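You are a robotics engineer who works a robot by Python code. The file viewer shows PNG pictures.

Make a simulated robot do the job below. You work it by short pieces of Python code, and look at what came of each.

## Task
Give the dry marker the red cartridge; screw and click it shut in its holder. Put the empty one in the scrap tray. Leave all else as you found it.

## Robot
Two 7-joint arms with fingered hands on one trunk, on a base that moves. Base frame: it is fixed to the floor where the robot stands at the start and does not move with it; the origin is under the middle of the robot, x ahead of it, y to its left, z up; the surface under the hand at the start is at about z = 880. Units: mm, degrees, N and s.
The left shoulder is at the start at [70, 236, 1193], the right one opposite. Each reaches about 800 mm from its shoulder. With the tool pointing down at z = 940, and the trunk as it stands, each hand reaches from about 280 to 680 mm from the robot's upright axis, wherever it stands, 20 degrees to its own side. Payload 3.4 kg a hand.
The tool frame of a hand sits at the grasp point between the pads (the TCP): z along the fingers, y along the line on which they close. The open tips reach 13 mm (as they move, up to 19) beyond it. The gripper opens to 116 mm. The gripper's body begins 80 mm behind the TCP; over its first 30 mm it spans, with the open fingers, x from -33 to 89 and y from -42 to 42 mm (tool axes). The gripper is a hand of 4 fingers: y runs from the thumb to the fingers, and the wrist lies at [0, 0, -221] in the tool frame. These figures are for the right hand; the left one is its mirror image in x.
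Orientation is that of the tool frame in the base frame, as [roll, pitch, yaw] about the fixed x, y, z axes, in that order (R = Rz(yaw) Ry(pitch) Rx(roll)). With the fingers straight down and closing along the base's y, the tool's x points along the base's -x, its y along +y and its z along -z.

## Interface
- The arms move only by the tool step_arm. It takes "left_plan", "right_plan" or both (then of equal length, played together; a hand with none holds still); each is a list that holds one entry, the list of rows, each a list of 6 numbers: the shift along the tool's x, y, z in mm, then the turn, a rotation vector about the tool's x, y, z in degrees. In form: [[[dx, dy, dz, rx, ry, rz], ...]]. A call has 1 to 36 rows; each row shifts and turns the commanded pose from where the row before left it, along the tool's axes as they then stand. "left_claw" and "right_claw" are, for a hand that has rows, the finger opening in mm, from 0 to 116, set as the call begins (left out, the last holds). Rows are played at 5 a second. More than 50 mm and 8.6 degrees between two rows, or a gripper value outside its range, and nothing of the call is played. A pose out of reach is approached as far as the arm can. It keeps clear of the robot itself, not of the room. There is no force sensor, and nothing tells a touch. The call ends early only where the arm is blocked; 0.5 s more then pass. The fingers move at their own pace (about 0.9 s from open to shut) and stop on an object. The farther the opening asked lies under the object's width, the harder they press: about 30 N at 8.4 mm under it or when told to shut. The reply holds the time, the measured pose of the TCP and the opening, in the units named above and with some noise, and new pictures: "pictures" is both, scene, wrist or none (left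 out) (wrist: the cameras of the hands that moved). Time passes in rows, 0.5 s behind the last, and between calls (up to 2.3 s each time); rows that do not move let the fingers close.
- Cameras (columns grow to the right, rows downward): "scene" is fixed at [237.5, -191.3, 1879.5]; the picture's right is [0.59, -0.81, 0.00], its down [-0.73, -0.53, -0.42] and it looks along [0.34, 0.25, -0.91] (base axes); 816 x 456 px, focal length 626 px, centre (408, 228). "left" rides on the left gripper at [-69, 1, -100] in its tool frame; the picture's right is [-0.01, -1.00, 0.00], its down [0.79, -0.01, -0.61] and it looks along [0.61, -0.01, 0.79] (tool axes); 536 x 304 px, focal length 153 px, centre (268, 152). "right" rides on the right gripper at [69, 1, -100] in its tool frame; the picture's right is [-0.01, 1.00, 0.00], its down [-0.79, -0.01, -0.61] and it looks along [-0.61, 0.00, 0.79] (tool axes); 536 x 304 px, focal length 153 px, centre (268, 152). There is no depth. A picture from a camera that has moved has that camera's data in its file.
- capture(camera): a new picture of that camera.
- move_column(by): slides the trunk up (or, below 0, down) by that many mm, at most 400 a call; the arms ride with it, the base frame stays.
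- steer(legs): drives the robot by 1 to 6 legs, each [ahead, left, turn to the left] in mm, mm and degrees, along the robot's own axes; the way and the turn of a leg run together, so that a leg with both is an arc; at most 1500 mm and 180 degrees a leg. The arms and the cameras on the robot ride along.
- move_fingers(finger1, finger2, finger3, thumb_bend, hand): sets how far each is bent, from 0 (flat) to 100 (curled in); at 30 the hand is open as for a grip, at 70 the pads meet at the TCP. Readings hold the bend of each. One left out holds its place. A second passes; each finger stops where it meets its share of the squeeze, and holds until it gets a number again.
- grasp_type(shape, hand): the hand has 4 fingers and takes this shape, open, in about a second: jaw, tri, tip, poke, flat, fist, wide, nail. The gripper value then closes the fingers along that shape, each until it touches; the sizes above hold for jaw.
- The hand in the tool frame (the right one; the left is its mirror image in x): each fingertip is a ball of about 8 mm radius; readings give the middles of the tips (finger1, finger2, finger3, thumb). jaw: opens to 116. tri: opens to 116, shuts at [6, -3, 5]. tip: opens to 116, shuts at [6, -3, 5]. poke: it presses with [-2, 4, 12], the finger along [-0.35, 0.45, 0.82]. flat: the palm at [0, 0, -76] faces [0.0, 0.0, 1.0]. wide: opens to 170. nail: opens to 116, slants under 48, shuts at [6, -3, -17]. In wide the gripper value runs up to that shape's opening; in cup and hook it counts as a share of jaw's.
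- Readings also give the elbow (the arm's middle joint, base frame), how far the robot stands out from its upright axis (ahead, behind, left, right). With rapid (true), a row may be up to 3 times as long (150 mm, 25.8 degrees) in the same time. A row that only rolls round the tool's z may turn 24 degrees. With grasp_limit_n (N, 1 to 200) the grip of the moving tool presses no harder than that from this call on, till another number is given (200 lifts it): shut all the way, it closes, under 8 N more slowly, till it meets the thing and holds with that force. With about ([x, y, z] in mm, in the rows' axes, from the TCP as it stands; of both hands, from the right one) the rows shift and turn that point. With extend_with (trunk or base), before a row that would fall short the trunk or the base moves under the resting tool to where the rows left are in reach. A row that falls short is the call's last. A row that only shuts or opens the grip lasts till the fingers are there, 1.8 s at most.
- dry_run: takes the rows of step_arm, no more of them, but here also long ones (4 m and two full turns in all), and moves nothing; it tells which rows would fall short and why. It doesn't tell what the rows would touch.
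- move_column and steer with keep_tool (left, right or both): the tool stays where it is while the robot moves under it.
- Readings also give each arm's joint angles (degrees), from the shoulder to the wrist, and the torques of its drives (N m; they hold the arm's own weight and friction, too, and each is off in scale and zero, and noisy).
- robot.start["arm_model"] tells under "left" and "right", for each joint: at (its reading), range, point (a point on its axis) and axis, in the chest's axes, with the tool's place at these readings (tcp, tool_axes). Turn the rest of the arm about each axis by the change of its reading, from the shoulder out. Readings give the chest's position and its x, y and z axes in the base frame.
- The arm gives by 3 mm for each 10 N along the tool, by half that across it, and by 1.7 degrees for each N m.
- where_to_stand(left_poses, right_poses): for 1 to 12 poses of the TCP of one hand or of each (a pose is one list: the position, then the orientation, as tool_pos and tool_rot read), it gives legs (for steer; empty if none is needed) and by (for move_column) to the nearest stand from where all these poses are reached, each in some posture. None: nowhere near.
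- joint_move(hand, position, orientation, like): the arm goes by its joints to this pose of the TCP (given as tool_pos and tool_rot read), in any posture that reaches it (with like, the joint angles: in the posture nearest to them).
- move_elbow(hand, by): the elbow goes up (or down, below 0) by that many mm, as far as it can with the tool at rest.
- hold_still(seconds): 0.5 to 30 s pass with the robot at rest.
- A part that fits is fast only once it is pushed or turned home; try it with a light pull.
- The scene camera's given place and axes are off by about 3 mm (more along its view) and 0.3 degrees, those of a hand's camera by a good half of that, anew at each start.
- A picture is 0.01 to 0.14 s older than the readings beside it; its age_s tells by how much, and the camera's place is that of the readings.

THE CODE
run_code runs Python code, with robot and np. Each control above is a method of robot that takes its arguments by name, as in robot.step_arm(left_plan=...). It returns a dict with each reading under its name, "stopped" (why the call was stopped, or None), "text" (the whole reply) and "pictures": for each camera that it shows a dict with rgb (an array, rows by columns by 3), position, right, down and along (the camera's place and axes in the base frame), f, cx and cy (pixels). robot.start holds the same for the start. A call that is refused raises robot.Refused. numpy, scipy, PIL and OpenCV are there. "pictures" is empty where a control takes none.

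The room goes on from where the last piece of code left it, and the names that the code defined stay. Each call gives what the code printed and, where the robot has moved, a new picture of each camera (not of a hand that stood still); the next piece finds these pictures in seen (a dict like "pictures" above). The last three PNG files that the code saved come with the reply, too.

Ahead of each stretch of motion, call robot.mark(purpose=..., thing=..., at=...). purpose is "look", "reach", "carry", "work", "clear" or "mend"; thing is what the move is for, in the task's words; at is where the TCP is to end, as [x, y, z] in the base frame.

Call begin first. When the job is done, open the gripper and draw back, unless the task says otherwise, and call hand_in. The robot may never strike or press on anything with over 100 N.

Request:
begin()

```text
The code runs in /workdir/runs/start0.
time: 0.0
left_tool_pos: [348.9, 382.6, 1158.6]
left_tool_rot: [-180.0, 0.0, 179.9]
left_finger_gap: 115.9
left_shape: jaw
left_bend: [30.0, 30.0, 30.0, 30.0]
left_fingertips: [[-18.5, 65.5, 4.9], [19.2, 66.1, 4.4], [19.1, -65.9, 4.9], [-19.7, -65.9, 4.6]]
left_joint angles: [6.8, 103.9, 21.3, 113.8, 115.2, -108.9, 119.8]
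left_joint torques: [4.39, 8.99, 6.13, -2.35, 0.17, -0.09, -0.07]
left_elbow: [88.4, 499.2, 1271.8]
right_tool_pos: [474.7, 27.9, 1069.4]
right_tool_rot: [-179.8, -0.1, 180.0]
right_finger_gap: 115.9
right_shape: jaw
right_bend: [30.0, 30.0, 30.0, 30.0]
right_fingertips: [[18.8, 66.3, 4.4], [-19.3, 65.8, 4.7], [-18.4, -65.6, 5.3], [18.7, -66.3, 5.3]]
right_joint angles: [84.6, 3.5, -64.4, 76.3, -102.1, 112.9, 159.1]
right_joint torques: [10.98, -1.29, 3.91, 0.7, 0.14, -0.08, 0.04]
right_elbow: [346.3, -225.7, 1179.5]
trunk travel left (down, up): [-700.0, 240.0]
robot x, y, heading: [0.9, 0.7, -0.1]
stands out: [520.0, 263.0, 571.0, 300.0]
chest position: [2.0, 1.5, 1193.4]
chest axes: [[1.0, 0.0, -0.0024], [0.0, 1.0, -0.0016], [0.0024, 0.0016, 1.0]]
at 0 s; pictures: scene, right, left
```

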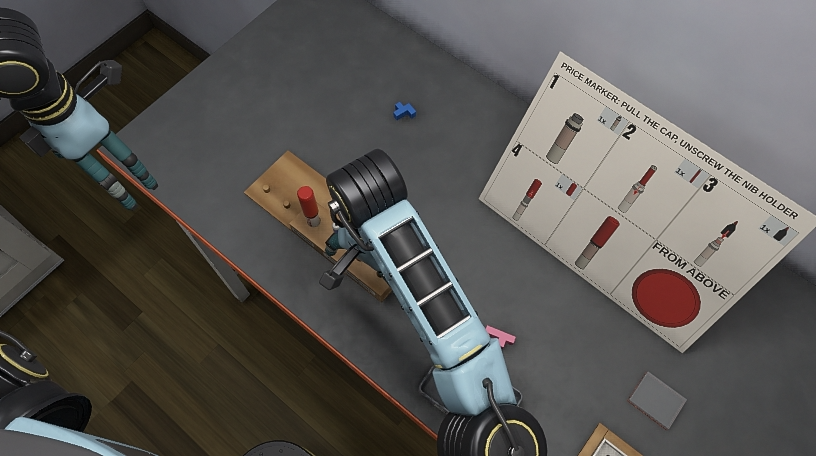

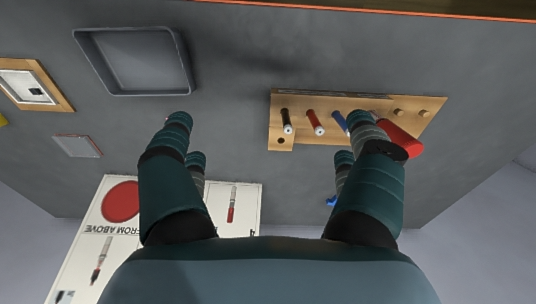

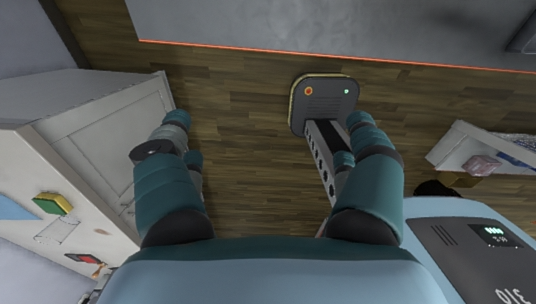

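```python
from PIL import Image
import cv2, json
print(robot.start.keys())
P=robot.start['pictures']
for k,p in P.items():
    print(k,{a:(b if a!='rgb' else b.shape) for a,b in p.items()})
def crop(p,box,s,name):
    im=Image.fromarray(p['rgb']).crop(box)
    im=im.resize((im.width*s,im.height*s),Image.BICUBIC); im.save(name)
crop(P['scene'],(470,40,816,360),4,'card.png')
crop(P['scene'],(230,130,420,310),6,'holder.png')
crop(P['right'],(250,70,460,180),6,'r.png')
print(json.dumps(robot.start['arm_model'],default=str))
```

```text
dict_keys(['stopped', 'text', 'time', 'left_tool_pos', 'left_tool_rot', 'left_finger_gap', 'left_shape', 'left_bend', 'left_fingertips', 'left_joint angles', 'left_joint torques', 'left_elbow', 'right_tool_pos', 'right_tool_rot', 'right_finger_gap', 'right_shape', 'right_bend', 'right_fingertips', 'right_joint angles', 'right_joint torques', 'right_elbow', 'trunk travel left (down, up)', 'robot x, y, heading', 'stands out', 'chest position', 'chest axes', 'pictures', 'arm_model'])
scene {'position': array([ 237.5, -191.3, 1879.5]), 'right': array([ 0.5871, -0.8095,  0.    ]), 'down': array([-0.7342, -0.5325, -0.4212]), 'along': array([ 0.3409,  0.2473, -0.907 ]), 'f': 626.4, 'cx': 408.0, 'cy': 228.0, 'age_s': 0.039, 'rgb': (456, 816, 3)}
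right {'position': array([ 405.9,   30.3, 1171.9]), 'right': array([ 0.0099,  1.    , -0.001 ]), 'down': array([ 0.795 , -0.0072,  0.6065]), 'along': array([ 0.6065, -0.0067, -0.7951]), 'f': 152.8, 'cx': 268.0, 'cy': 152.0, 'age_s': 0.051, 'rgb': (304, 536, 3)}
left {'position': array([ 418. ,  384.6, 1258.3]), 'right': array([ 0.0066, -1.    ,  0.0024]), 'down': array([-0.7947, -0.0037,  0.6071]), 'along': array([-0.6071, -0.0059, -0.7947]), 'f': 152.8, 'cx': 268.0, 'cy': 152.0, 'age_s': 0.031, 'rgb': (304, 536, 3)}
{"left": {"at": [6.77, 103.89, 21.3, 113.77, 115.19, -108.89, 119.8], "range": [[-66.0, 170.0], [-23.0, 147.0], [-147.0, 147.0], [2.0, 144.0], [-164.0, 164.0], [-115.0, 115.0], [-172.0, 172.0]], "point": [[67.1, 167.3, 0.5], [67.1, 234.2, 0.6], [64.7, 313.8, 20.3], [84.5, 497.1, 79.5], [173.5, 475.7, 122.8], [342.6, 378.4, 190.1], [342.8, 378.5, 135.1]], "axis": [[0.0, -1.0, -0.0016], [0.9927, -0.0002, 0.1203], [0.0289, -0.9704, -0.2399], [0.4694, 0.225, -0.8538], [-0.8193, 0.4716, -0.3261], [-0.4978, -0.8673, -0.0037], [-0.004, -0.002, 1.0]], "slides": [false, false, false, false, false, false, false], "tcp": [343.5, 378.8, -31.3], "tool_axes": [[-1.0, 0.0009, -0.004], [0.0009, 1.0, 0.002], [0.004, 0.002, -1.0]]}, "right": {"at": [84.6, 3.48, -64.43, 76.31, -102.09, 112.92, 159.13], "range": [[-66.0, 170.0], [-23.0, 147.0], [-147.0, 147.0], [2.0, 144.0], [-164.0, 164.0], [-115.0, 115.0], [-172.0, 172.0]], "point": [[67.1, -171.1, 0.0], [67.1, -238.0, -0.1], [148.7, -242.9, -7.6], [341.7, -228.7, -13.0], [400.4, -153.0, 19.7], [467.8, 24.4, 100.7], [468.0, 24.6, 45.7]], "axis": [[0.0, -1.0, -0.0016], [-0.0917, 0.0016, -0.9958], [0.994, -0.0605, -0.0916], [0.0566, -0.4323, 0.8999], [0.3266, 0.8598, 0.3925], [-0.9344, 0.3562, -0.0029], [0.0039, 0.0021, -1.0]],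 "slides": [false, false, false, false, false, false, false], "tcp": [468.7, 24.9, -120.7], "tool_axes": [[-1.0, 0.0, -0.0039], [0.0, 1.0, 0.0021], [0.0039, 0.0021, -1.0]]}}
at 0 s; pictures: card.png, holder.png, r.png
```

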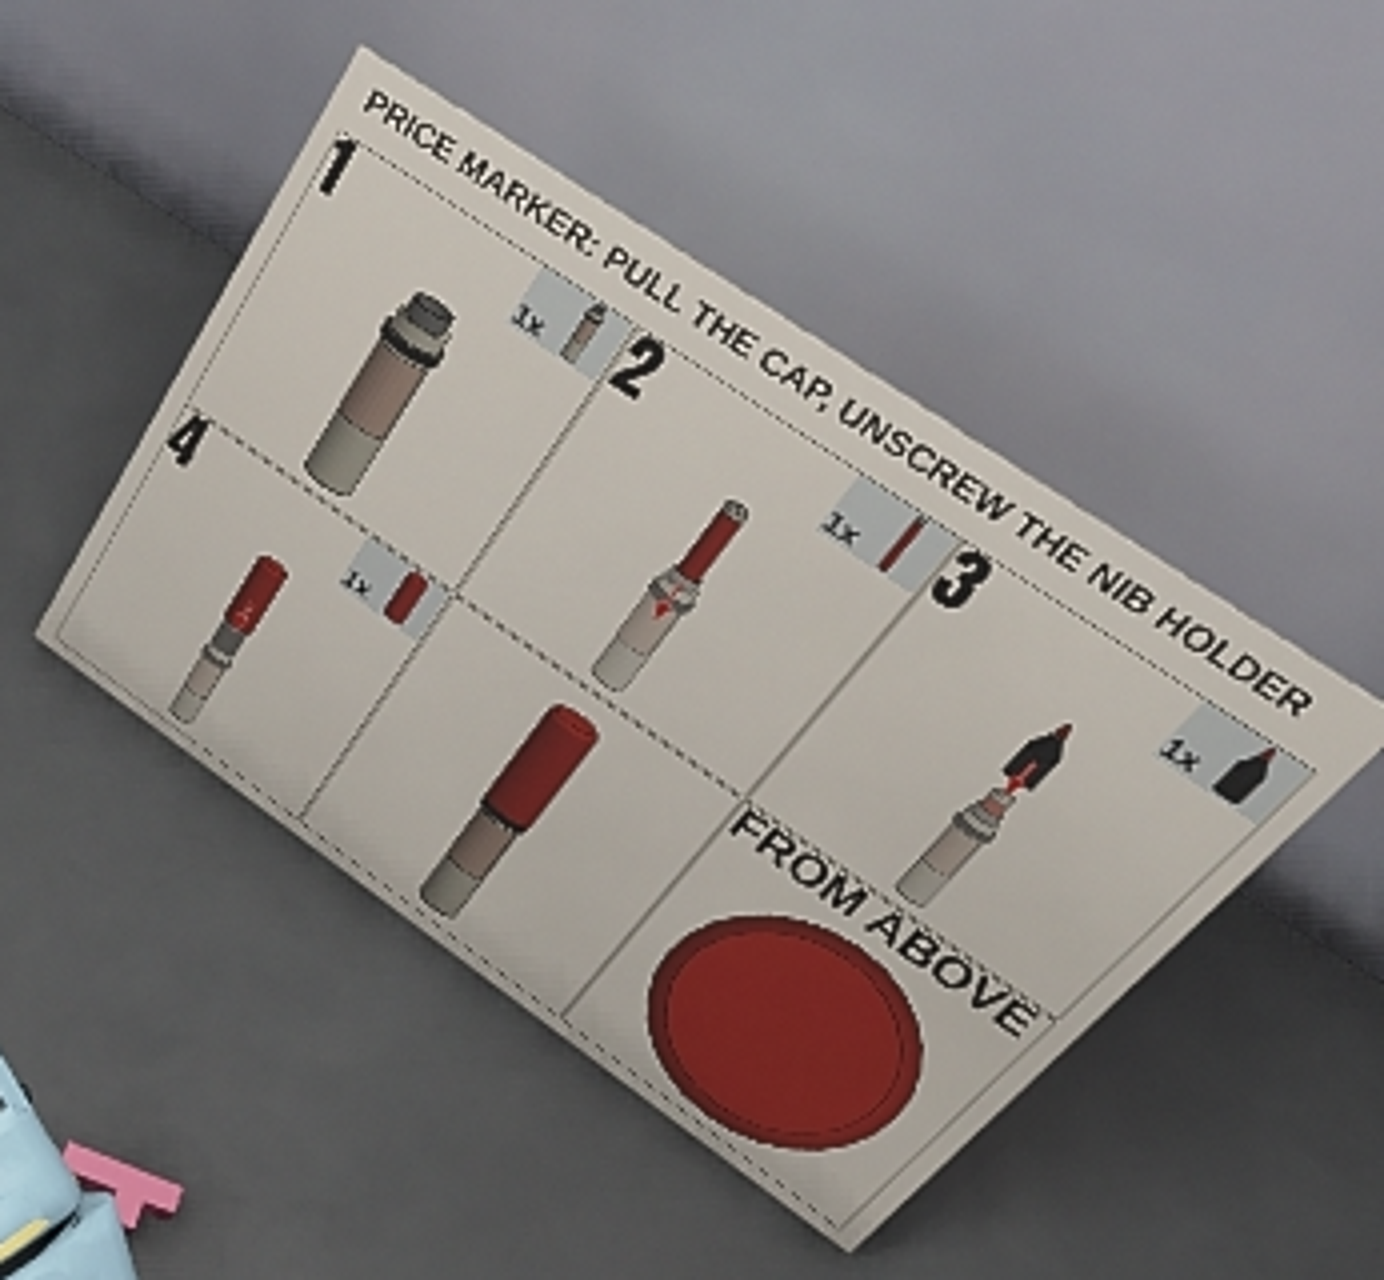

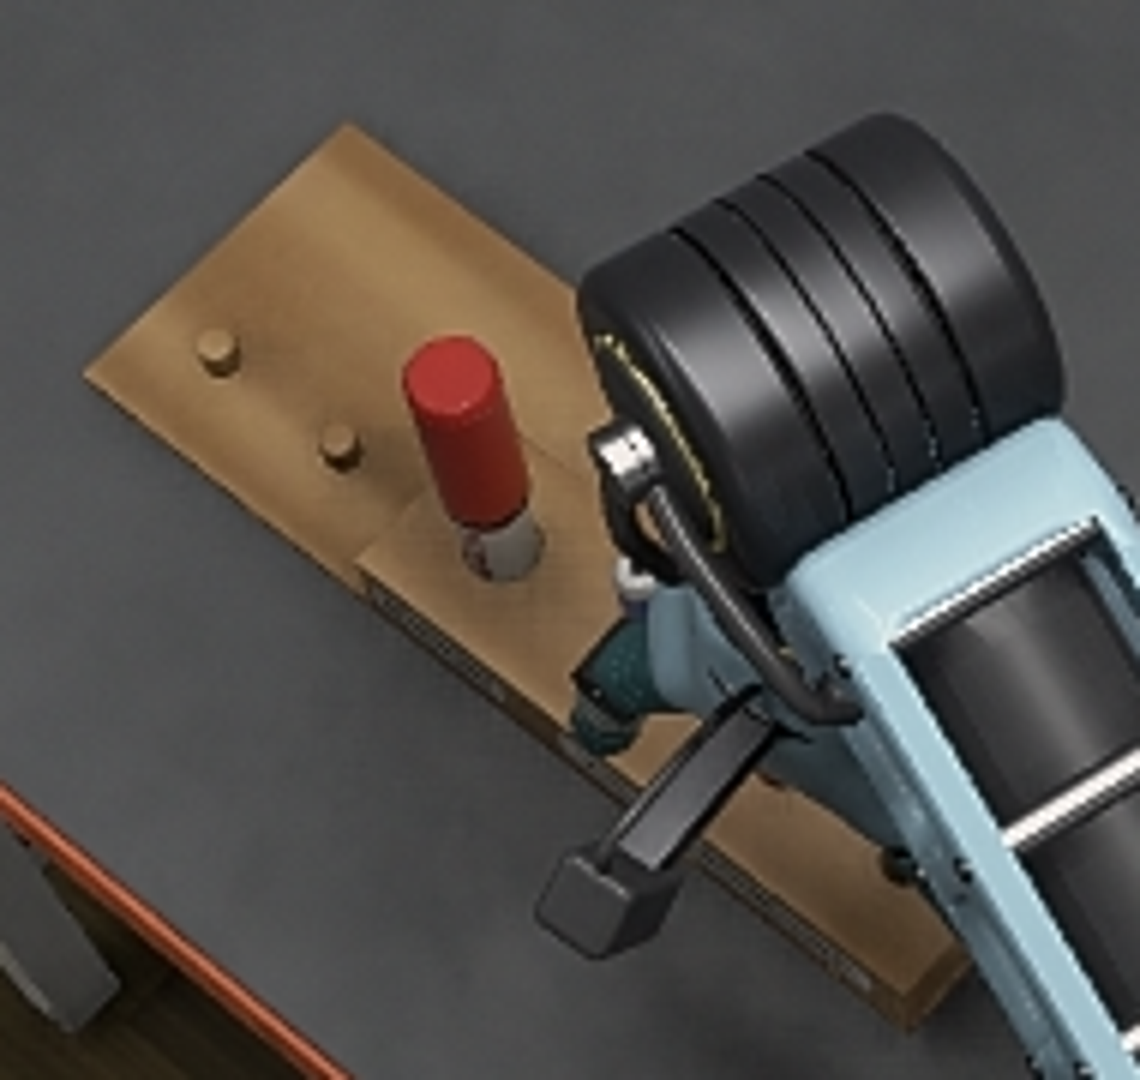

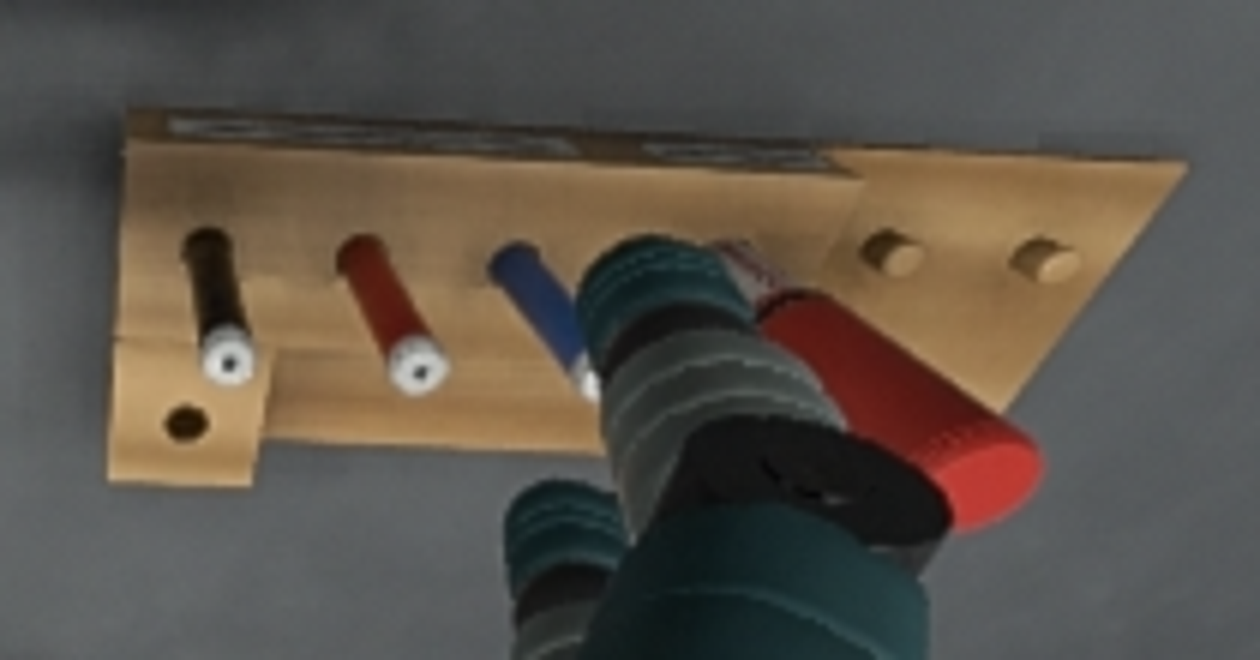

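```python
from scipy.spatial.transform import Rotation as Rot
np.set_printoptions(precision=2,suppress=True,linewidth=160)
def ray(p,u,v):
    d=np.array(p['along'])+np.array(p['right'])*(u-p['cx'])/p['f']+np.array(p['down'])*(v-p['cy'])/p['f']
    return np.array(p['position'],float),d/np.linalg.norm(d)
def onz(p,u,v,z):
    o,d=ray(p,u,v); return o+d*(z-o[2])/d[2]
def proj(p,X):
    X=np.asarray(X,float)-p['position']
    z=X@np.array(p['along'])
    return np.stack([p['cx']+p['f']*(X@np.array(p['right']))/z,p['cy']+p['f']*(X@np.array(p['down']))/z],-1)
def tri(obs):
    A=np.zeros((3,3));b=np.zeros(3)
    for p,u,v in obs:
        o,d=ray(p,u,v);M=np.eye(3)-np.outer(d,d);A+=M;b+=M@o
    X=np.linalg.solve(A,b)
    return X,[np.round(proj(p,X)-[u,v],2) for p,u,v in obs]
def avg(cam,n=6):
    ps=[robot.capture(camera=cam)['pictures'][cam] for i in range(n)]
    q=dict(ps[0]); q['rgb']=np.mean([p['rgb'].astype(float) for p in ps],0).round().astype(np.uint8)
    for k in ['position','right','down','along']:
        q[k]=np.mean([p[k] for p in ps],0)
    q['sd']=np.std([p['position'] for p in ps],0)
    return q
S0=avg('scene');R0=avg('right');L0=avg('left',3)
print(R0['position'],R0['sd'],R0['along'])
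# crop pixel -> image coords (continuous, edge origin)
def c2(box,s,x,y): return box[0]+x/s, box[1]+y/s
bs=(230,130);br=(250,70)
pairs={'captop':((452,375),(985,480)),'peg2':((217,348),(1057,262)),'peg1':((340,441),(903,257)),'cornerFL':((84,373),(1188,163)),'stepFL':((358,563),(866,178)),'FRtop':((905,998),(126,141)),'blue':((636,575),(605,378))}
for k,(a,b) in pairs.items():
    print(k,*tri([(S0,*c2(bs,6,*a)),(R0,*c2(br,6,*b))]))
crop(S0,(230,130,420,310),6,'holder.png')
crop(R0,(250,70,460,180),6,'r.png')
crop(S0,(530,90,760,290),6,'card.png')
```

```text
[ 405.9   30.3 1171.9] [0. 0. 0.] [ 0.61 -0.01 -0.8 ]
captop [ 515.83  205.19 1024.4 ] [array([ 0.77, -0.28]), array([ 1.07, -0.77])]
peg2 [522.97 324.87 900.97] [array([ 0.93, -0.7 ]), array([ 0.84, -1.08])]
peg1 [519.85 273.79 903.7 ] [array([ 0.93, -0.62]), array([ 0.79, -1.02])]
cornerFL [496.91 358.49 888.24] [array([ 0.77, -0.8 ]), array([ 0.69, -1.15])]
stepFL [489.15 236.63 920.39] [array([ 1.1 , -0.95]), array([ 0.9 , -1.55])]
FRtop [475.22  33.5  927.41] [array([ 0.61, -1.46]), array([-0.33, -1.73])]
blue [508.31 140.78 995.65] [array([ 1.52, -0.  ]), array([ 1.84, -0.93])]
at 0 s; pictures: holder.png, r.png, card.png
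```

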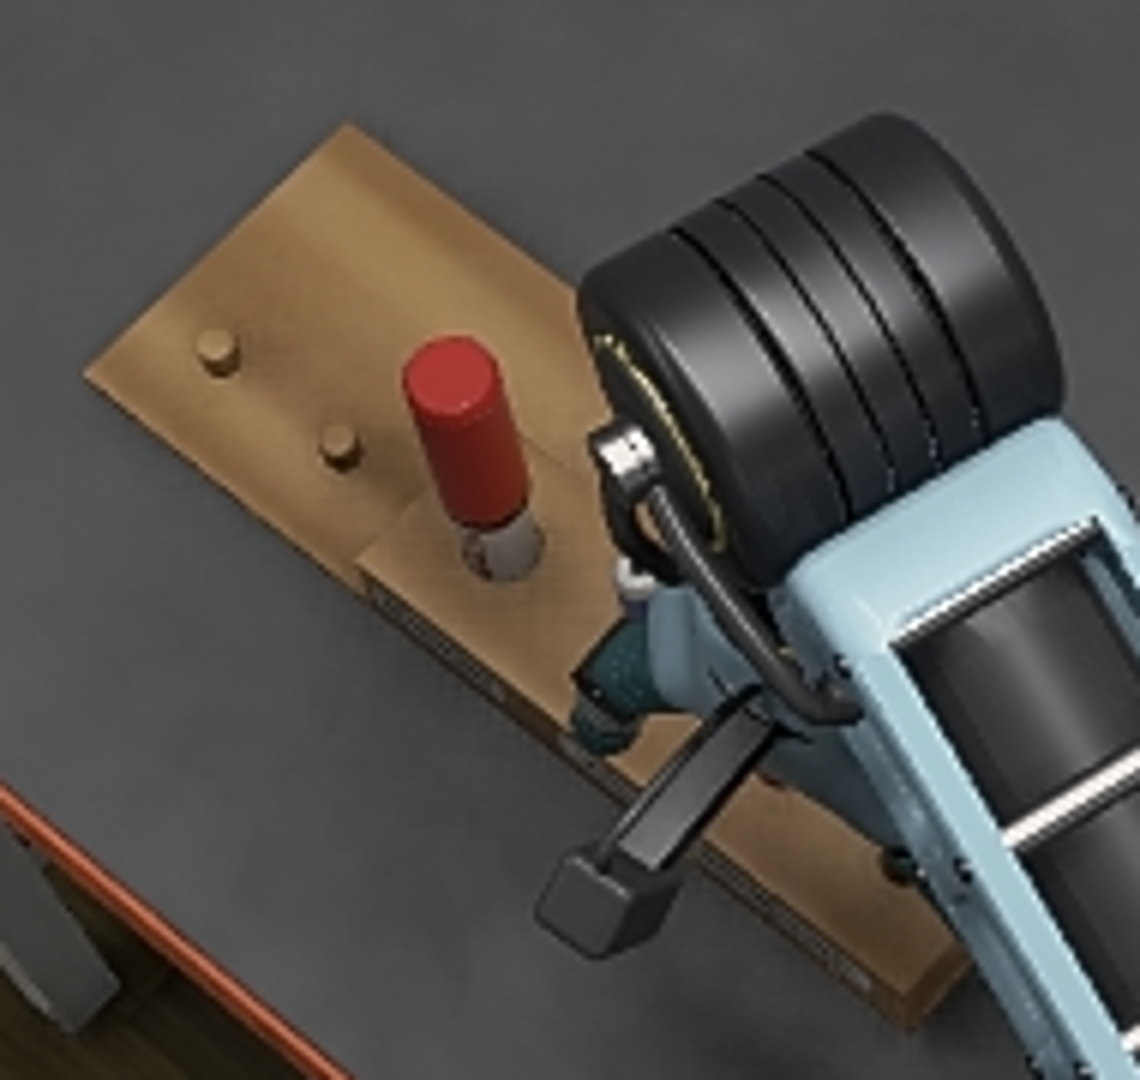

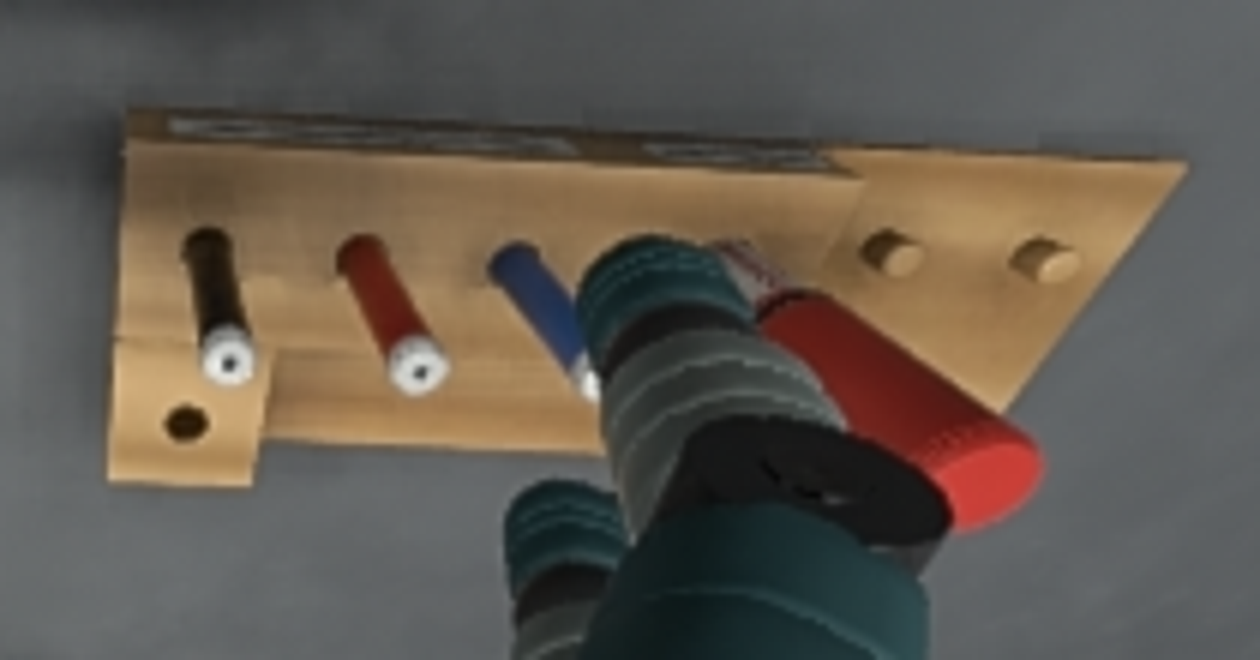

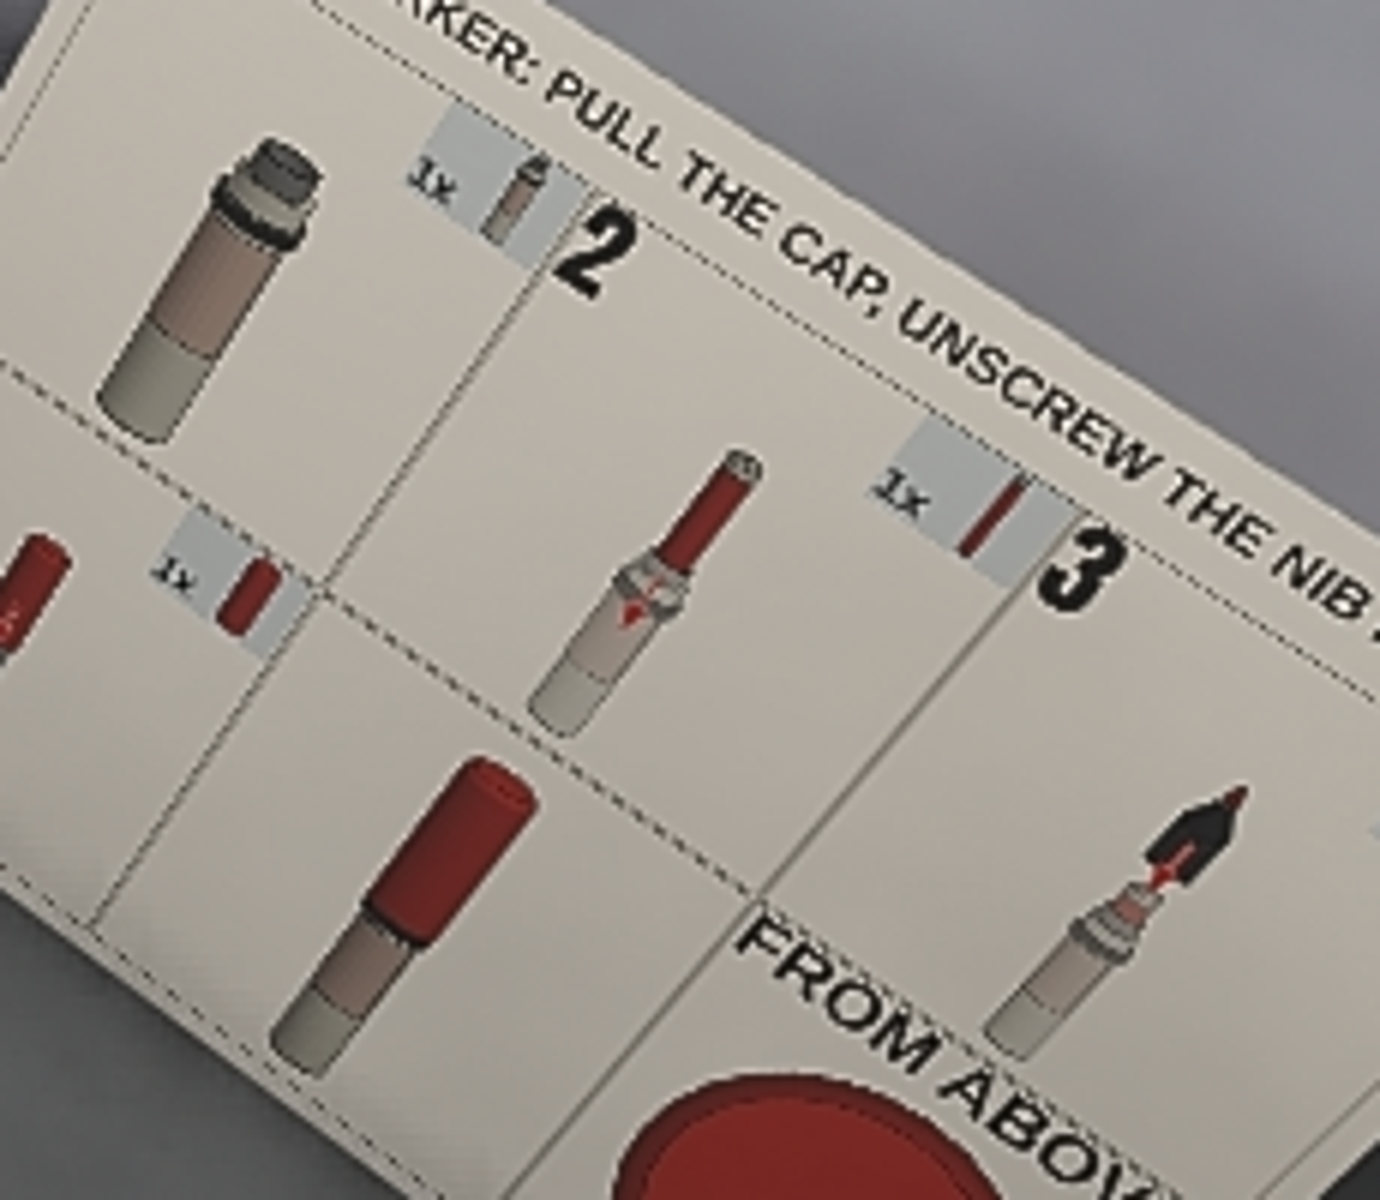

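```python
src=np.float32([[470+361/4,40+44/4],[470+1400/4,40+712/4],[470+851/4,40+1253/4],[470+34/4,40+635/4]])-0.5
W,H=1500,1050
M=cv2.getPerspectiveTransform(src,np.float32([[0,0],[W,0],[W,H],[0,H]]))
Image.fromarray(cv2.warpPerspective(S0['rgb'],M,(W,H),flags=cv2.INTER_CUBIC)).save('card.png')
def plane_view(p,O,U,V,w,h,s):
    a,b=np.meshgrid(np.arange(int(w*s))/s,np.arange(int(h*s))/s)
    X=np.array(O)+a[...,None]*np.array(U)+b[...,None]*np.array(V)
    uv=(proj(p,X)-0.5).astype(np.float32)
    return cv2.remap(p['rgb'],uv[...,0],uv[...,1],cv2.INTER_CUBIC)
outs=[]
for p,(A,B) in [(S0,(onz(S0,*c2(bs,6,358,563),922),onz(S0,*c2(bs,6,905,998),922))),(R0,(onz(R0,*c2(br,6,866,178),922),onz(R0,*c2(br,6,126,141),922)))]:
    print(A,B)
    U=(B-A)/np.linalg.norm(B-A)
    outs.append(plane_view(p,A-U*10+[0,0,10],U,[0,0,-1],230,60,6))
Image.fromarray(np.vstack(outs)).save('lab.png')
for n,(x,y) in {'black':(229,363),'red':(421,372)}.items(): print(n,onz(R0,*c2(br,6,x,y),995))
for n,(x,y) in {'black':(207,247),'red':(361,255),'blue':(513,262),'hole':(186,423)}.items(): print(n,onz(R0,*c2(br,6,x,y),922))
for uv in [(73,29),(178,27),(193,96),(108,96)]: print(onz(R0,*uv,905))
```

```text
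[486.22 236.27 922.  ] [473.97  34.09 922.  ]
[491.15 235.11 922.  ] [479.44  34.12 922.  ]
black [505.53  55.67 995.  ]
red [508.18  98.17 995.  ]
black [509.05  57.24 922.  ]
red [511.86 101.46 922.  ]
blue [514.39 145.5  922.  ]
hole [568.62  53.76 922.  ]
[ 396.31 -235.57  905.  ]
[395.62 -91.67 905.  ]
[487.34 -99.6  905.  ]
[ 485.94 -245.75  905.  ]
at 0 s; pictures: card.png, lab.png
```

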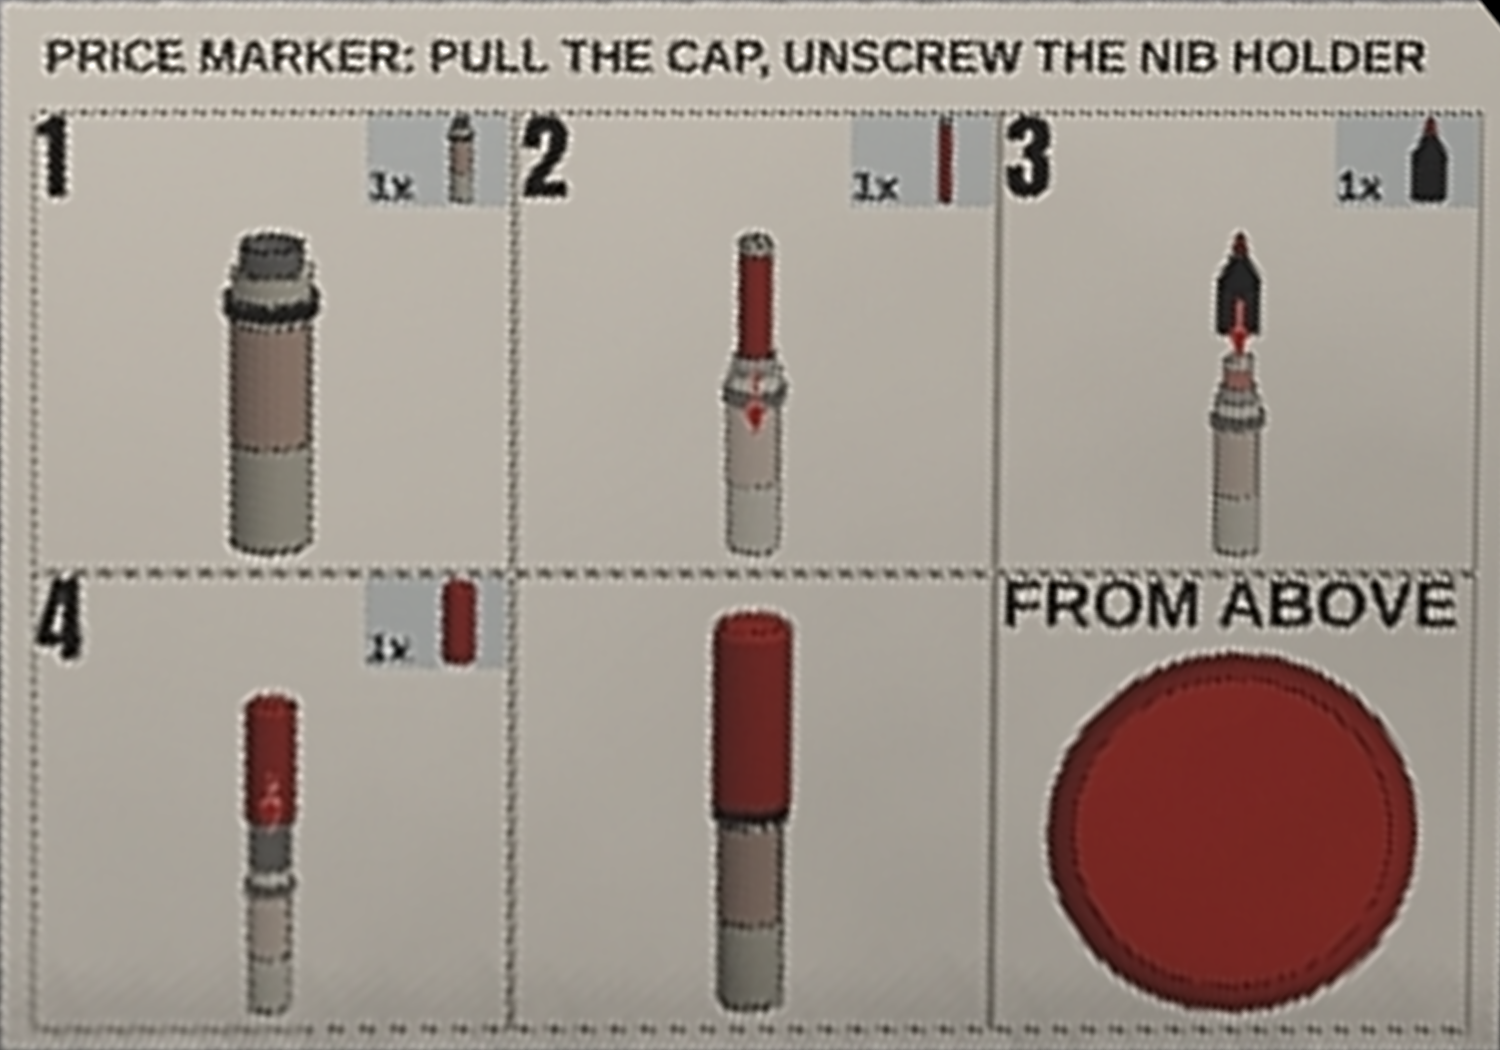

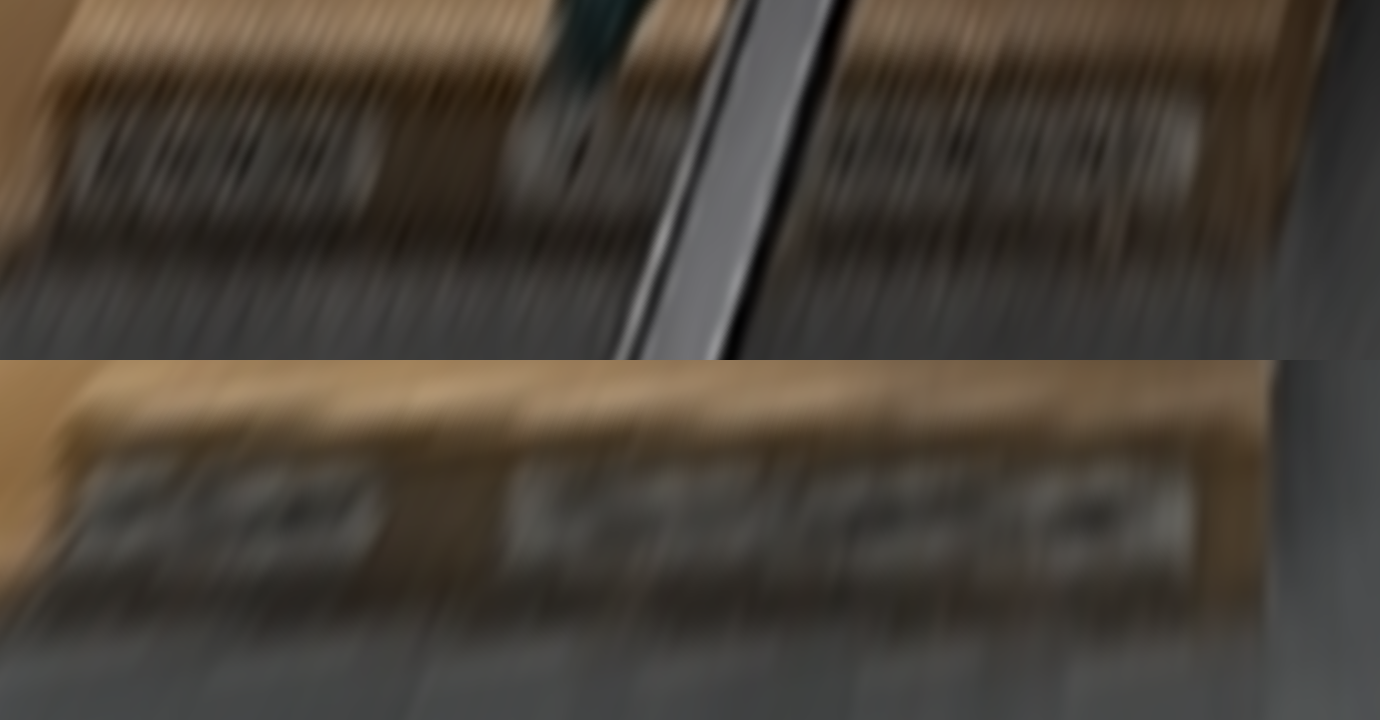

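```python
from scipy.optimize import least_squares
AM=robot.start['arm_model']
def fk(hand,q,chest=None,ax=None):
    m=AM[hand]; T=np.eye(4); pts=[]
    for i in range(7):
        a=np.array(m['axis'][i]);a/=np.linalg.norm(a);p=np.array(m['point'][i])
        pts.append(T[:3,:3]@p+T[:3,3])
        R=Rot.from_rotvec(a*np.radians(q[i]-m['at'][i])).as_matrix()
        Ti=np.eye(4);Ti[:3,:3]=R;Ti[:3,3]=p-R@p;T=T@Ti
    pos=T[:3,:3]@np.array(m['tcp'])+T[:3,3];R=T[:3,:3]@np.array(m['tool_axes']).T
    chest=np.array(robot.start['chest position']) if chest is None else np.array(chest)
    A=np.array(robot.start['chest axes']).T if ax is None else np.array(ax).T
    return chest+A@pos,A@R,[chest+A@p for p in pts]
def Rm(rpy): return Rot.from_euler('xyz',rpy,degrees=True).as_matrix()
def ik(hand,pos,R,q0,chest=None,w=0.02):
    lo,hi=np.array(AM[hand]['range']).T
    def f(q):
        p,Rq,_=fk(hand,q,chest)
        return np.r_[p-pos,np.degrees(Rot.from_matrix(Rq@R.T).as_rotvec())*3,w*(q-q0)]
    s=least_squares(f,np.clip(q0,lo+3.1,hi-3.1),bounds=(lo+3,hi-3))
    return s.x,np.linalg.norm(s.fun[:6])
print(fk('left',AM['left']['at'])[0])
for up in [0,80,150]:
    ch=np.array(robot.start['chest position'])+[0,0,up]
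    for n,pos in {'above':[516,205,1100],'cap':[516,205,1005],'nib':[516,205,980],'peg':[523,325,935],'red':[510,100,985],'redup':[510,100,1090],'tray':[440,-130,1000]}.items():
        q,e=ik('left',np.array(pos),Rm([180,0,180]),np.array(AM['left']['at']),ch)
        print(up,n,q.round(0),round(e,1),fk('left',q,ch)[2][3].round(0))
```

```text
[ 345.42  380.25 1160.67]
0 above [-52. 144.  58.  85. 121. -86. 129.] 0.0 [ 264.  377. 1327.]
0 cap [-58. 144.  51.  90. 117. -73. 131.] 0.0 [ 277.  378. 1303.]
0 nib [-61. 144.  50.  90. 115. -70. 132.] 0.0 [ 282.  379. 1292.]
0 peg [-58. 137.  35.  85. 118. -63. 113.] 0.0 [ 260.  412. 1284.]
0 red [-63. 144.  60. 101. 108. -64. 147.] 38.2 [ 286.  376. 1288.]
0 redup [-63. 144.  76.  94. 111. -82. 146.] 31.0 [ 284.  374. 1295.]
0 tray [-63. 144.  67. 121. 103. -41. 169.] 152.7 [ 285.  375. 1291.]
80 above [-56. 144.  51.  90. 118. -75. 131.] 0.0 [ 274.  378. 1388.]
80 cap [-63. 144.  45.  93. 112. -60. 133.] 9.2 [ 286.  380. 1361.]
80 nib [-63. 144.  41.  95. 112. -54. 134.] 17.0 [ 286.  381. 1360.]
80 peg [ 42.  42. -37.  81.  54. -98. 110.] 0.0 [ 230.  406. 1129.]
80 red [-63. 144.  47. 106. 104. -47. 148.] 58.1 [ 286.  379. 1362.]
80 redup [-63. 144.  63.  99. 109. -69. 146.] 34.6 [ 286.  376. 1369.]
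80 tray [-63. 144.  57. 123.  97. -32. 169.] 173.7 [ 286.  377. 1366.]
150 above [-63. 144.  49.  91. 113. -66. 132.] 2.7 [ 286.  379. 1433.]
150 cap [-63. 144.  34.  99. 110. -42. 135.] 35.0 [ 285.  384. 1427.]
150 nib [ 43.  30. -45.  83.  48. -98. 124.] 0.0 [ 252.  355. 1176.]
150 peg [ 38.  38. -39.  73.  50. -89. 107.] 0.0 [ 226.  391. 1180.]
150 red [-63. 144.  37. 109.  99. -33. 151.] 87.3 [ 286.  382. 1428.]
150 redup [-63. 144.  53. 104. 106. -54. 147.] 47.7 [ 286.  378. 1435.]
150 tray [-63. 144.  49. 124.  93. -26. 169.] 201.1 [ 286.  379. 1433.]
at 0 s; pictures: none, as the robot has not moved
```

```python
def state(r=None):
    return r
def rows_to(p0,R0_,p1,R1,n,ease=False):
    # straight line + slerp as tool-frame increments
    rv=Rot.from_matrix(R0_.T@R1).as_rotvec(); rows=[];pp,Rp=np.array(p0,float),R0_
    for i in range(1,n+1):
        s=i/n
        p=np.array(p0)+(np.array(p1)-p0)*s;R=R0_@Rot.from_rotvec(rv*s).as_matrix()
        rows.append(list(Rp.T@(p-pp))+list(np.degrees(Rot.from_matrix(Rp.T@R).as_rotvec())));pp,Rp=p,R
    return rows
st=robot.start
pl=np.array(st['left_tool_pos']);Rl=Rm(st['left_tool_rot'])
for tgt in [[516,205,1080],[516,205,980],[510,100,985],[440,-130,1050]]:
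    d=robot.dry_run(left_plan=[rows_to(pl,Rl,np.array(tgt),Rm([180,0,180]),14)])
    print(tgt,d['text'])
rng=np.random.default_rng(0)
def allik(hand,pos,R,ch,n=14):
    lo,hi=np.array(AM[hand]['range']).T;out=[]
    for i in range(n):
        q0=np.array(AM[hand]['at'])+rng.normal(0,1,7)*[50,40,50,20,40,10,30]
        q,e=ik(hand,np.array(pos),R,q0,ch,w=0.003)
        if e<1: out.append((q,fk(hand,q,ch)[2][3]))
    return sorted(out,key=lambda t:t[1][2])
for up in [0,100]:
    ch=np.array(robot.start['chest position'])+[0,0,up]
    for pos in [[516,205,1080],[516,205,980],[510,100,1080]]:
        print(up,pos)
        for q,e in allik('left',pos,Rm([180,0,180]),ch,10): print('   ',q.round(0),e.round(0))
```

```text
[516, 205, 1080] every row is in reach
left fingertips at the last pose, as now bent (base frame): [[534.0, 270.0, 1076.0], [496.0, 270.0, 1076.0], [496.0, 138.0, 1076.0], [534.0, 138.0, 1076.0]]
[516, 205, 980] every row is in reach
left fingertips at the last pose, as now bent (base frame): [[534.0, 270.0, 976.0], [496.0, 270.0, 976.0], [496.0, 138.0, 976.0], [534.0, 138.0, 976.0]]
[510, 100, 985] left hand would fall short: row 13, 14 (row 13: joint 1, 2 at its end (1 is at the shoulder); short by 18.0 mm and 0.0 degrees; the last pose is in reach with the trunk moved by -50.0 mm; with extend_with the robot looks for a place from which the rows are in reach)
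left fingertips at the last pose, as now bent (base frame): [[528.0, 165.0, 981.0], [490.0, 165.0, 981.0], [490.0, 33.0, 981.0], [528.0, 33.0, 981.0]]
[440, -130, 1050] left hand would fall short: row 9, 10, 11, 12, 13, 14 (row 9: joint 1, 2 at its end (1 is at the shoulder); short by 26.0 mm and 0.0 degrees; the last pose is in reach with the trunk moved by 150.0 mm; with extend_with the robot looks for a place from which the rows are in reach)
left fingertips at the last pose, as now bent (base frame): [[458.0, -65.0, 1046.0], [420.0, -65.0, 1046.0], [420.0, -197.0, 1046.0], [458.0, -197.0, 1046.0]]
0 [516, 205, 1080]
    [  86.   39.  -65.   86.   85. -112.  136.] [ 299.  387. 1190.]
    [  86.   39.  -65.   86.   85. -112.  136.] [ 299.  387. 1190.]
    [  89.   40.  -70.   86.   88. -110.  136.] [ 296.  390. 1200.]
    [-54. 143.  58.  86. 118. -84. 130.] [ 267.  381. 1317.]
    [-52. 144.  55.  86. 120. -83. 129.] [ 265.  377. 1324.]
    [-52. 144.  55.  86. 120. -83. 129.] [ 265.  377. 1324.]
    [-52. 144.  55.  86. 120. -83. 129.] [ 265.  377. 1324.]
    [-52. 144.  55.  86. 120. -83. 129.] [ 265.  377. 1324.]
    [-52. 144.  55.  86. 120. -83. 129.] [ 265.  377. 1324.]
    [-52. 144.  55.  86. 120. -83. 129.] [ 265.  377. 1324.]
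0 [516, 205, 980]
    [  62.   35.  -49.   90.   66. -112.  132.] [ 286.  376. 1099.]
    [  76.   42.  -70.   90.   80. -101.  136.] [ 286.  399. 1150.]
    [-63. 143.  54.  90. 112. -72. 133.] [ 283.  384. 1283.]
    [-63. 143.  54.  90. 112. -72. 133.] [ 283.  384. 1283.]
    [-63. 143.  54.  90. 112. -72. 133.] [ 283.  384. 1283.]
    [-62. 143.  53.  90. 113. -72. 132.] [ 283.  382. 1285.]
    [-61. 144.  50.  90. 115. -70. 132.] [ 282.  379. 1292.]
    [-61. 144.  50.  90. 115. -70. 132.] [ 282.  379. 1292.]
    [-61. 144.  50.  90. 115. -70. 132.] [ 282.  379. 1292.]
    [-61. 144.  50.  90. 115. -70. 132.] [ 282.  379. 1292.]
0 [510, 100, 1080]
    [  87.   23.  -66.   82.   84. -112.  147.] [ 331.  320. 1191.]
    [  87.   23.  -66.   82.   84. -112.  147.] [ 331.  320. 1191.]
    [  87.   23.  -66.   82.   84. -112.  147.] [ 331.  320. 1191.]
    [  87.   23.  -66.   82.   84. -112.  147.] [ 331.  320. 1191.]
100 [516, 205, 1080]
    [  62.   35.  -49.   90.   66. -112.  132.] [ 286.  376. 1199.]
    [  62.   35.  -49.   90.   66. -112.  132.] [ 286.  376. 1199.]
    [  71.   40.  -63.   90.   76. -104.  135.] [ 286.  394. 1234.]
    [-63. 143.  54.  90. 112. -72. 133.] [ 283.  384. 1383.]
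    [-63. 143.  54.  90. 112. -72. 133.] [ 283.  384. 1383.]
    [-63. 143.  54.  90. 112. -72. 133.] [ 283.  384. 1383.]
    [-63. 143.  54.  90. 112. -72. 133.] [ 283.  384. 1383.]
    [-63. 143.  54.  90. 112. -72. 133.] [ 283.  384. 1383.]
    [-61. 144.  50.  90. 115. -70. 132.] [ 282.  379. 1392.]
    [-61. 144.  50.  90. 115. -70. 132.] [ 282.  379. 1392.]
100 [516, 205, 980]
    [  39.   22.  -29.   87.   37. -112.  118.] [ 252.  326. 1109.]
    [  39.   22.  -29.   87.   37. -112.  118.] [ 252.  326. 1109.]
    [  50.   34.  -48.   87.   56. -102.  128.] [ 264.  369. 1152.]
    [ 56.  37. -58.  87.  63. -97. 131.] [ 269.  383. 1175.]
    [ 61.  40. -66.  87.  68. -93. 132.] [ 274.  390. 1194.]
    [  92.   41. -109.   87.   92.  -73.  136.] [ 294.  394. 1291.]
100 [510, 100, 1080]
    [  66.   21.  -55.   86.   64. -112.  143.] [ 316.  312. 1199.]
    [  66.   21.  -55.   86.   64. -112.  143.] [ 316.  312. 1199.]
at 0 s; pictures: scene
```

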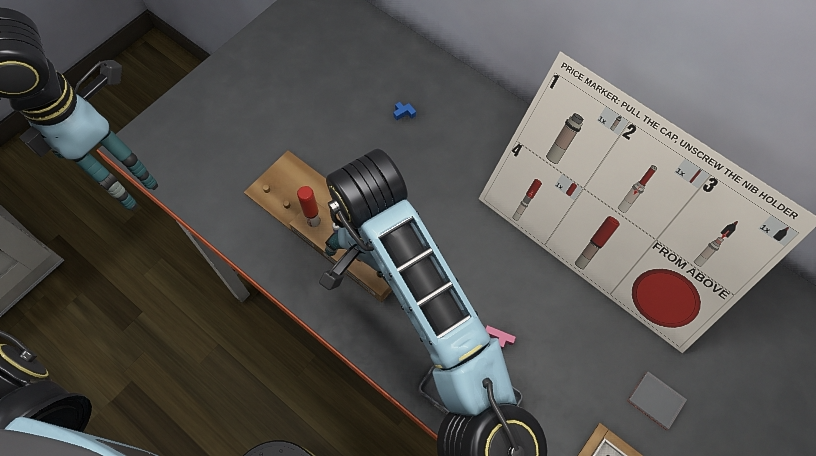

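```python
crop(L0,(0,0,536,304),3,'l.png')
print('cabinet foot',onz(L0,163,72,0),onz(L0,176,106,0),onz(S0,63,260,0),onz(S0,0,315,0))
print('leg foot',onz(S0,243,298,0))
print('base',onz(L0,295,78,150),onz(L0,358,80,150),onz(L0,290,130,150))
print('table edge',onz(L0,140,41,880),onz(L0,530,72,880),onz(S0,98,150,880),onz(S0,435,437,880))
for up in [110,150]:
    ch=np.array(robot.start['chest position'])+[0,180,up]
    for hand,lst in {'left':[[516,205,1080],[516,205,980],[523,325,930],[480,380,1080]],'right':[[516,205,1100],[516,205,985],[510,100,985],[510,100,1100],[440,-160,1000]]}.items():
        for pos in lst:
            q0=np.array([60,30,-55,80,62 if hand=='left' else -62,-98 if hand=='left' else 98,140.])
            q,e=ik(hand,np.array(pos),Rm([180,0,180]),q0,ch)
            print(up,hand,pos,q.round(0),round(e,1),fk(hand,q,ch)[2][3].round(0))
```

```text
cabinet foot [ 197.15 1156.17   -0.  ] [ -59.96 1152.38    0.  ] [ 197.09 1156.7     0.  ] [ -41.8  1172.53    0.  ]
leg foot [442.78 598.71   0.  ]
base [192.87 200.47 150.  ] [ 183.12 -224.47  150.  ] [-200.06  196.88  150.  ]
table edge [407.2  639.65 880.  ] [ 356.67 -201.95  880.  ] [403.32 644.07 880.  ] [ 353.18 -158.16  880.  ]
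110 left [516, 205, 1080] [  69.    9.  -60.   75.   62. -108.  146.] 0.0 [ 331.  433. 1220.]
110 left [516, 205, 980] [ 61.   9. -65.  71.  56. -97. 143.] 0.0 [ 314.  433. 1180.]
110 left [523, 325, 930] [ 54.  26. -63.  77.  57. -91. 133.] 0.0 [ 284.  514. 1162.]
110 left [480, 380, 1080] [  60.   41.  -52.  101.   70. -110.  139.] 0.0 [ 269.  579. 1208.]
110 right [516, 205, 1100] [ 85.   3. -79.  65. -99.  98. 151.] 0.0 [ 343.  -44. 1285.]
110 right [516, 205, 985] [  74.    2.  -85.   61. -106.   87.  148.] 0.0 [ 334.  -38. 1232.]
110 right [510, 100, 985] [  70.   23.  -79.   81. -109.   90.  146.] 0.0 [ 318. -136. 1218.]
110 right [510, 100, 1100] [  80.   23.  -73.   84. -101.  101.  148.] 0.0 [ 329. -139. 1267.]
110 right [440, -160, 1000] [  54.   70.  -62.  106. -103.   87.  124.] 0.0 [ 173. -304. 1244.]
150 left [516, 205, 1080] [  66.    9.  -62.   74.   60. -104.  145.] 0.0 [ 324.  435. 1243.]
150 left [516, 205, 980] [ 58.   8. -67.  67.  54. -92. 141.] 0.0 [ 308.  428. 1207.]
150 left [523, 325, 930] [ 51.  24. -64.  72.  55. -86. 131.] 0.0 [ 280.  505. 1191.]
150 left [480, 380, 1080] [  56.   42.  -54.  100.   67. -105.  138.] 0.0 [ 260.  581. 1235.]
150 right [516, 205, 1100] [  81.    3.  -81.   65. -102.   94.  150.] 0.0 [ 341.  -44. 1306.]
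150 right [516, 205, 985] [  71.    1.  -87.   57. -108.   82.  147.] 0.0 [ 329.  -30. 1256.]
150 right [510, 100, 985] [  67.   22.  -81.   77. -111.   85.  145.] 0.0 [ 314. -131. 1243.]
150 right [510, 100, 1100] [  76.   24.  -75.   84. -104.   97.  148.] 0.0 [ 325. -140. 1289.]
150 right [440, -160, 1000] [  51.   68.  -65.  103. -106.   82.  123.] 0.0 [ 175. -301. 1273.]
at 0 s; pictures: l.png
```

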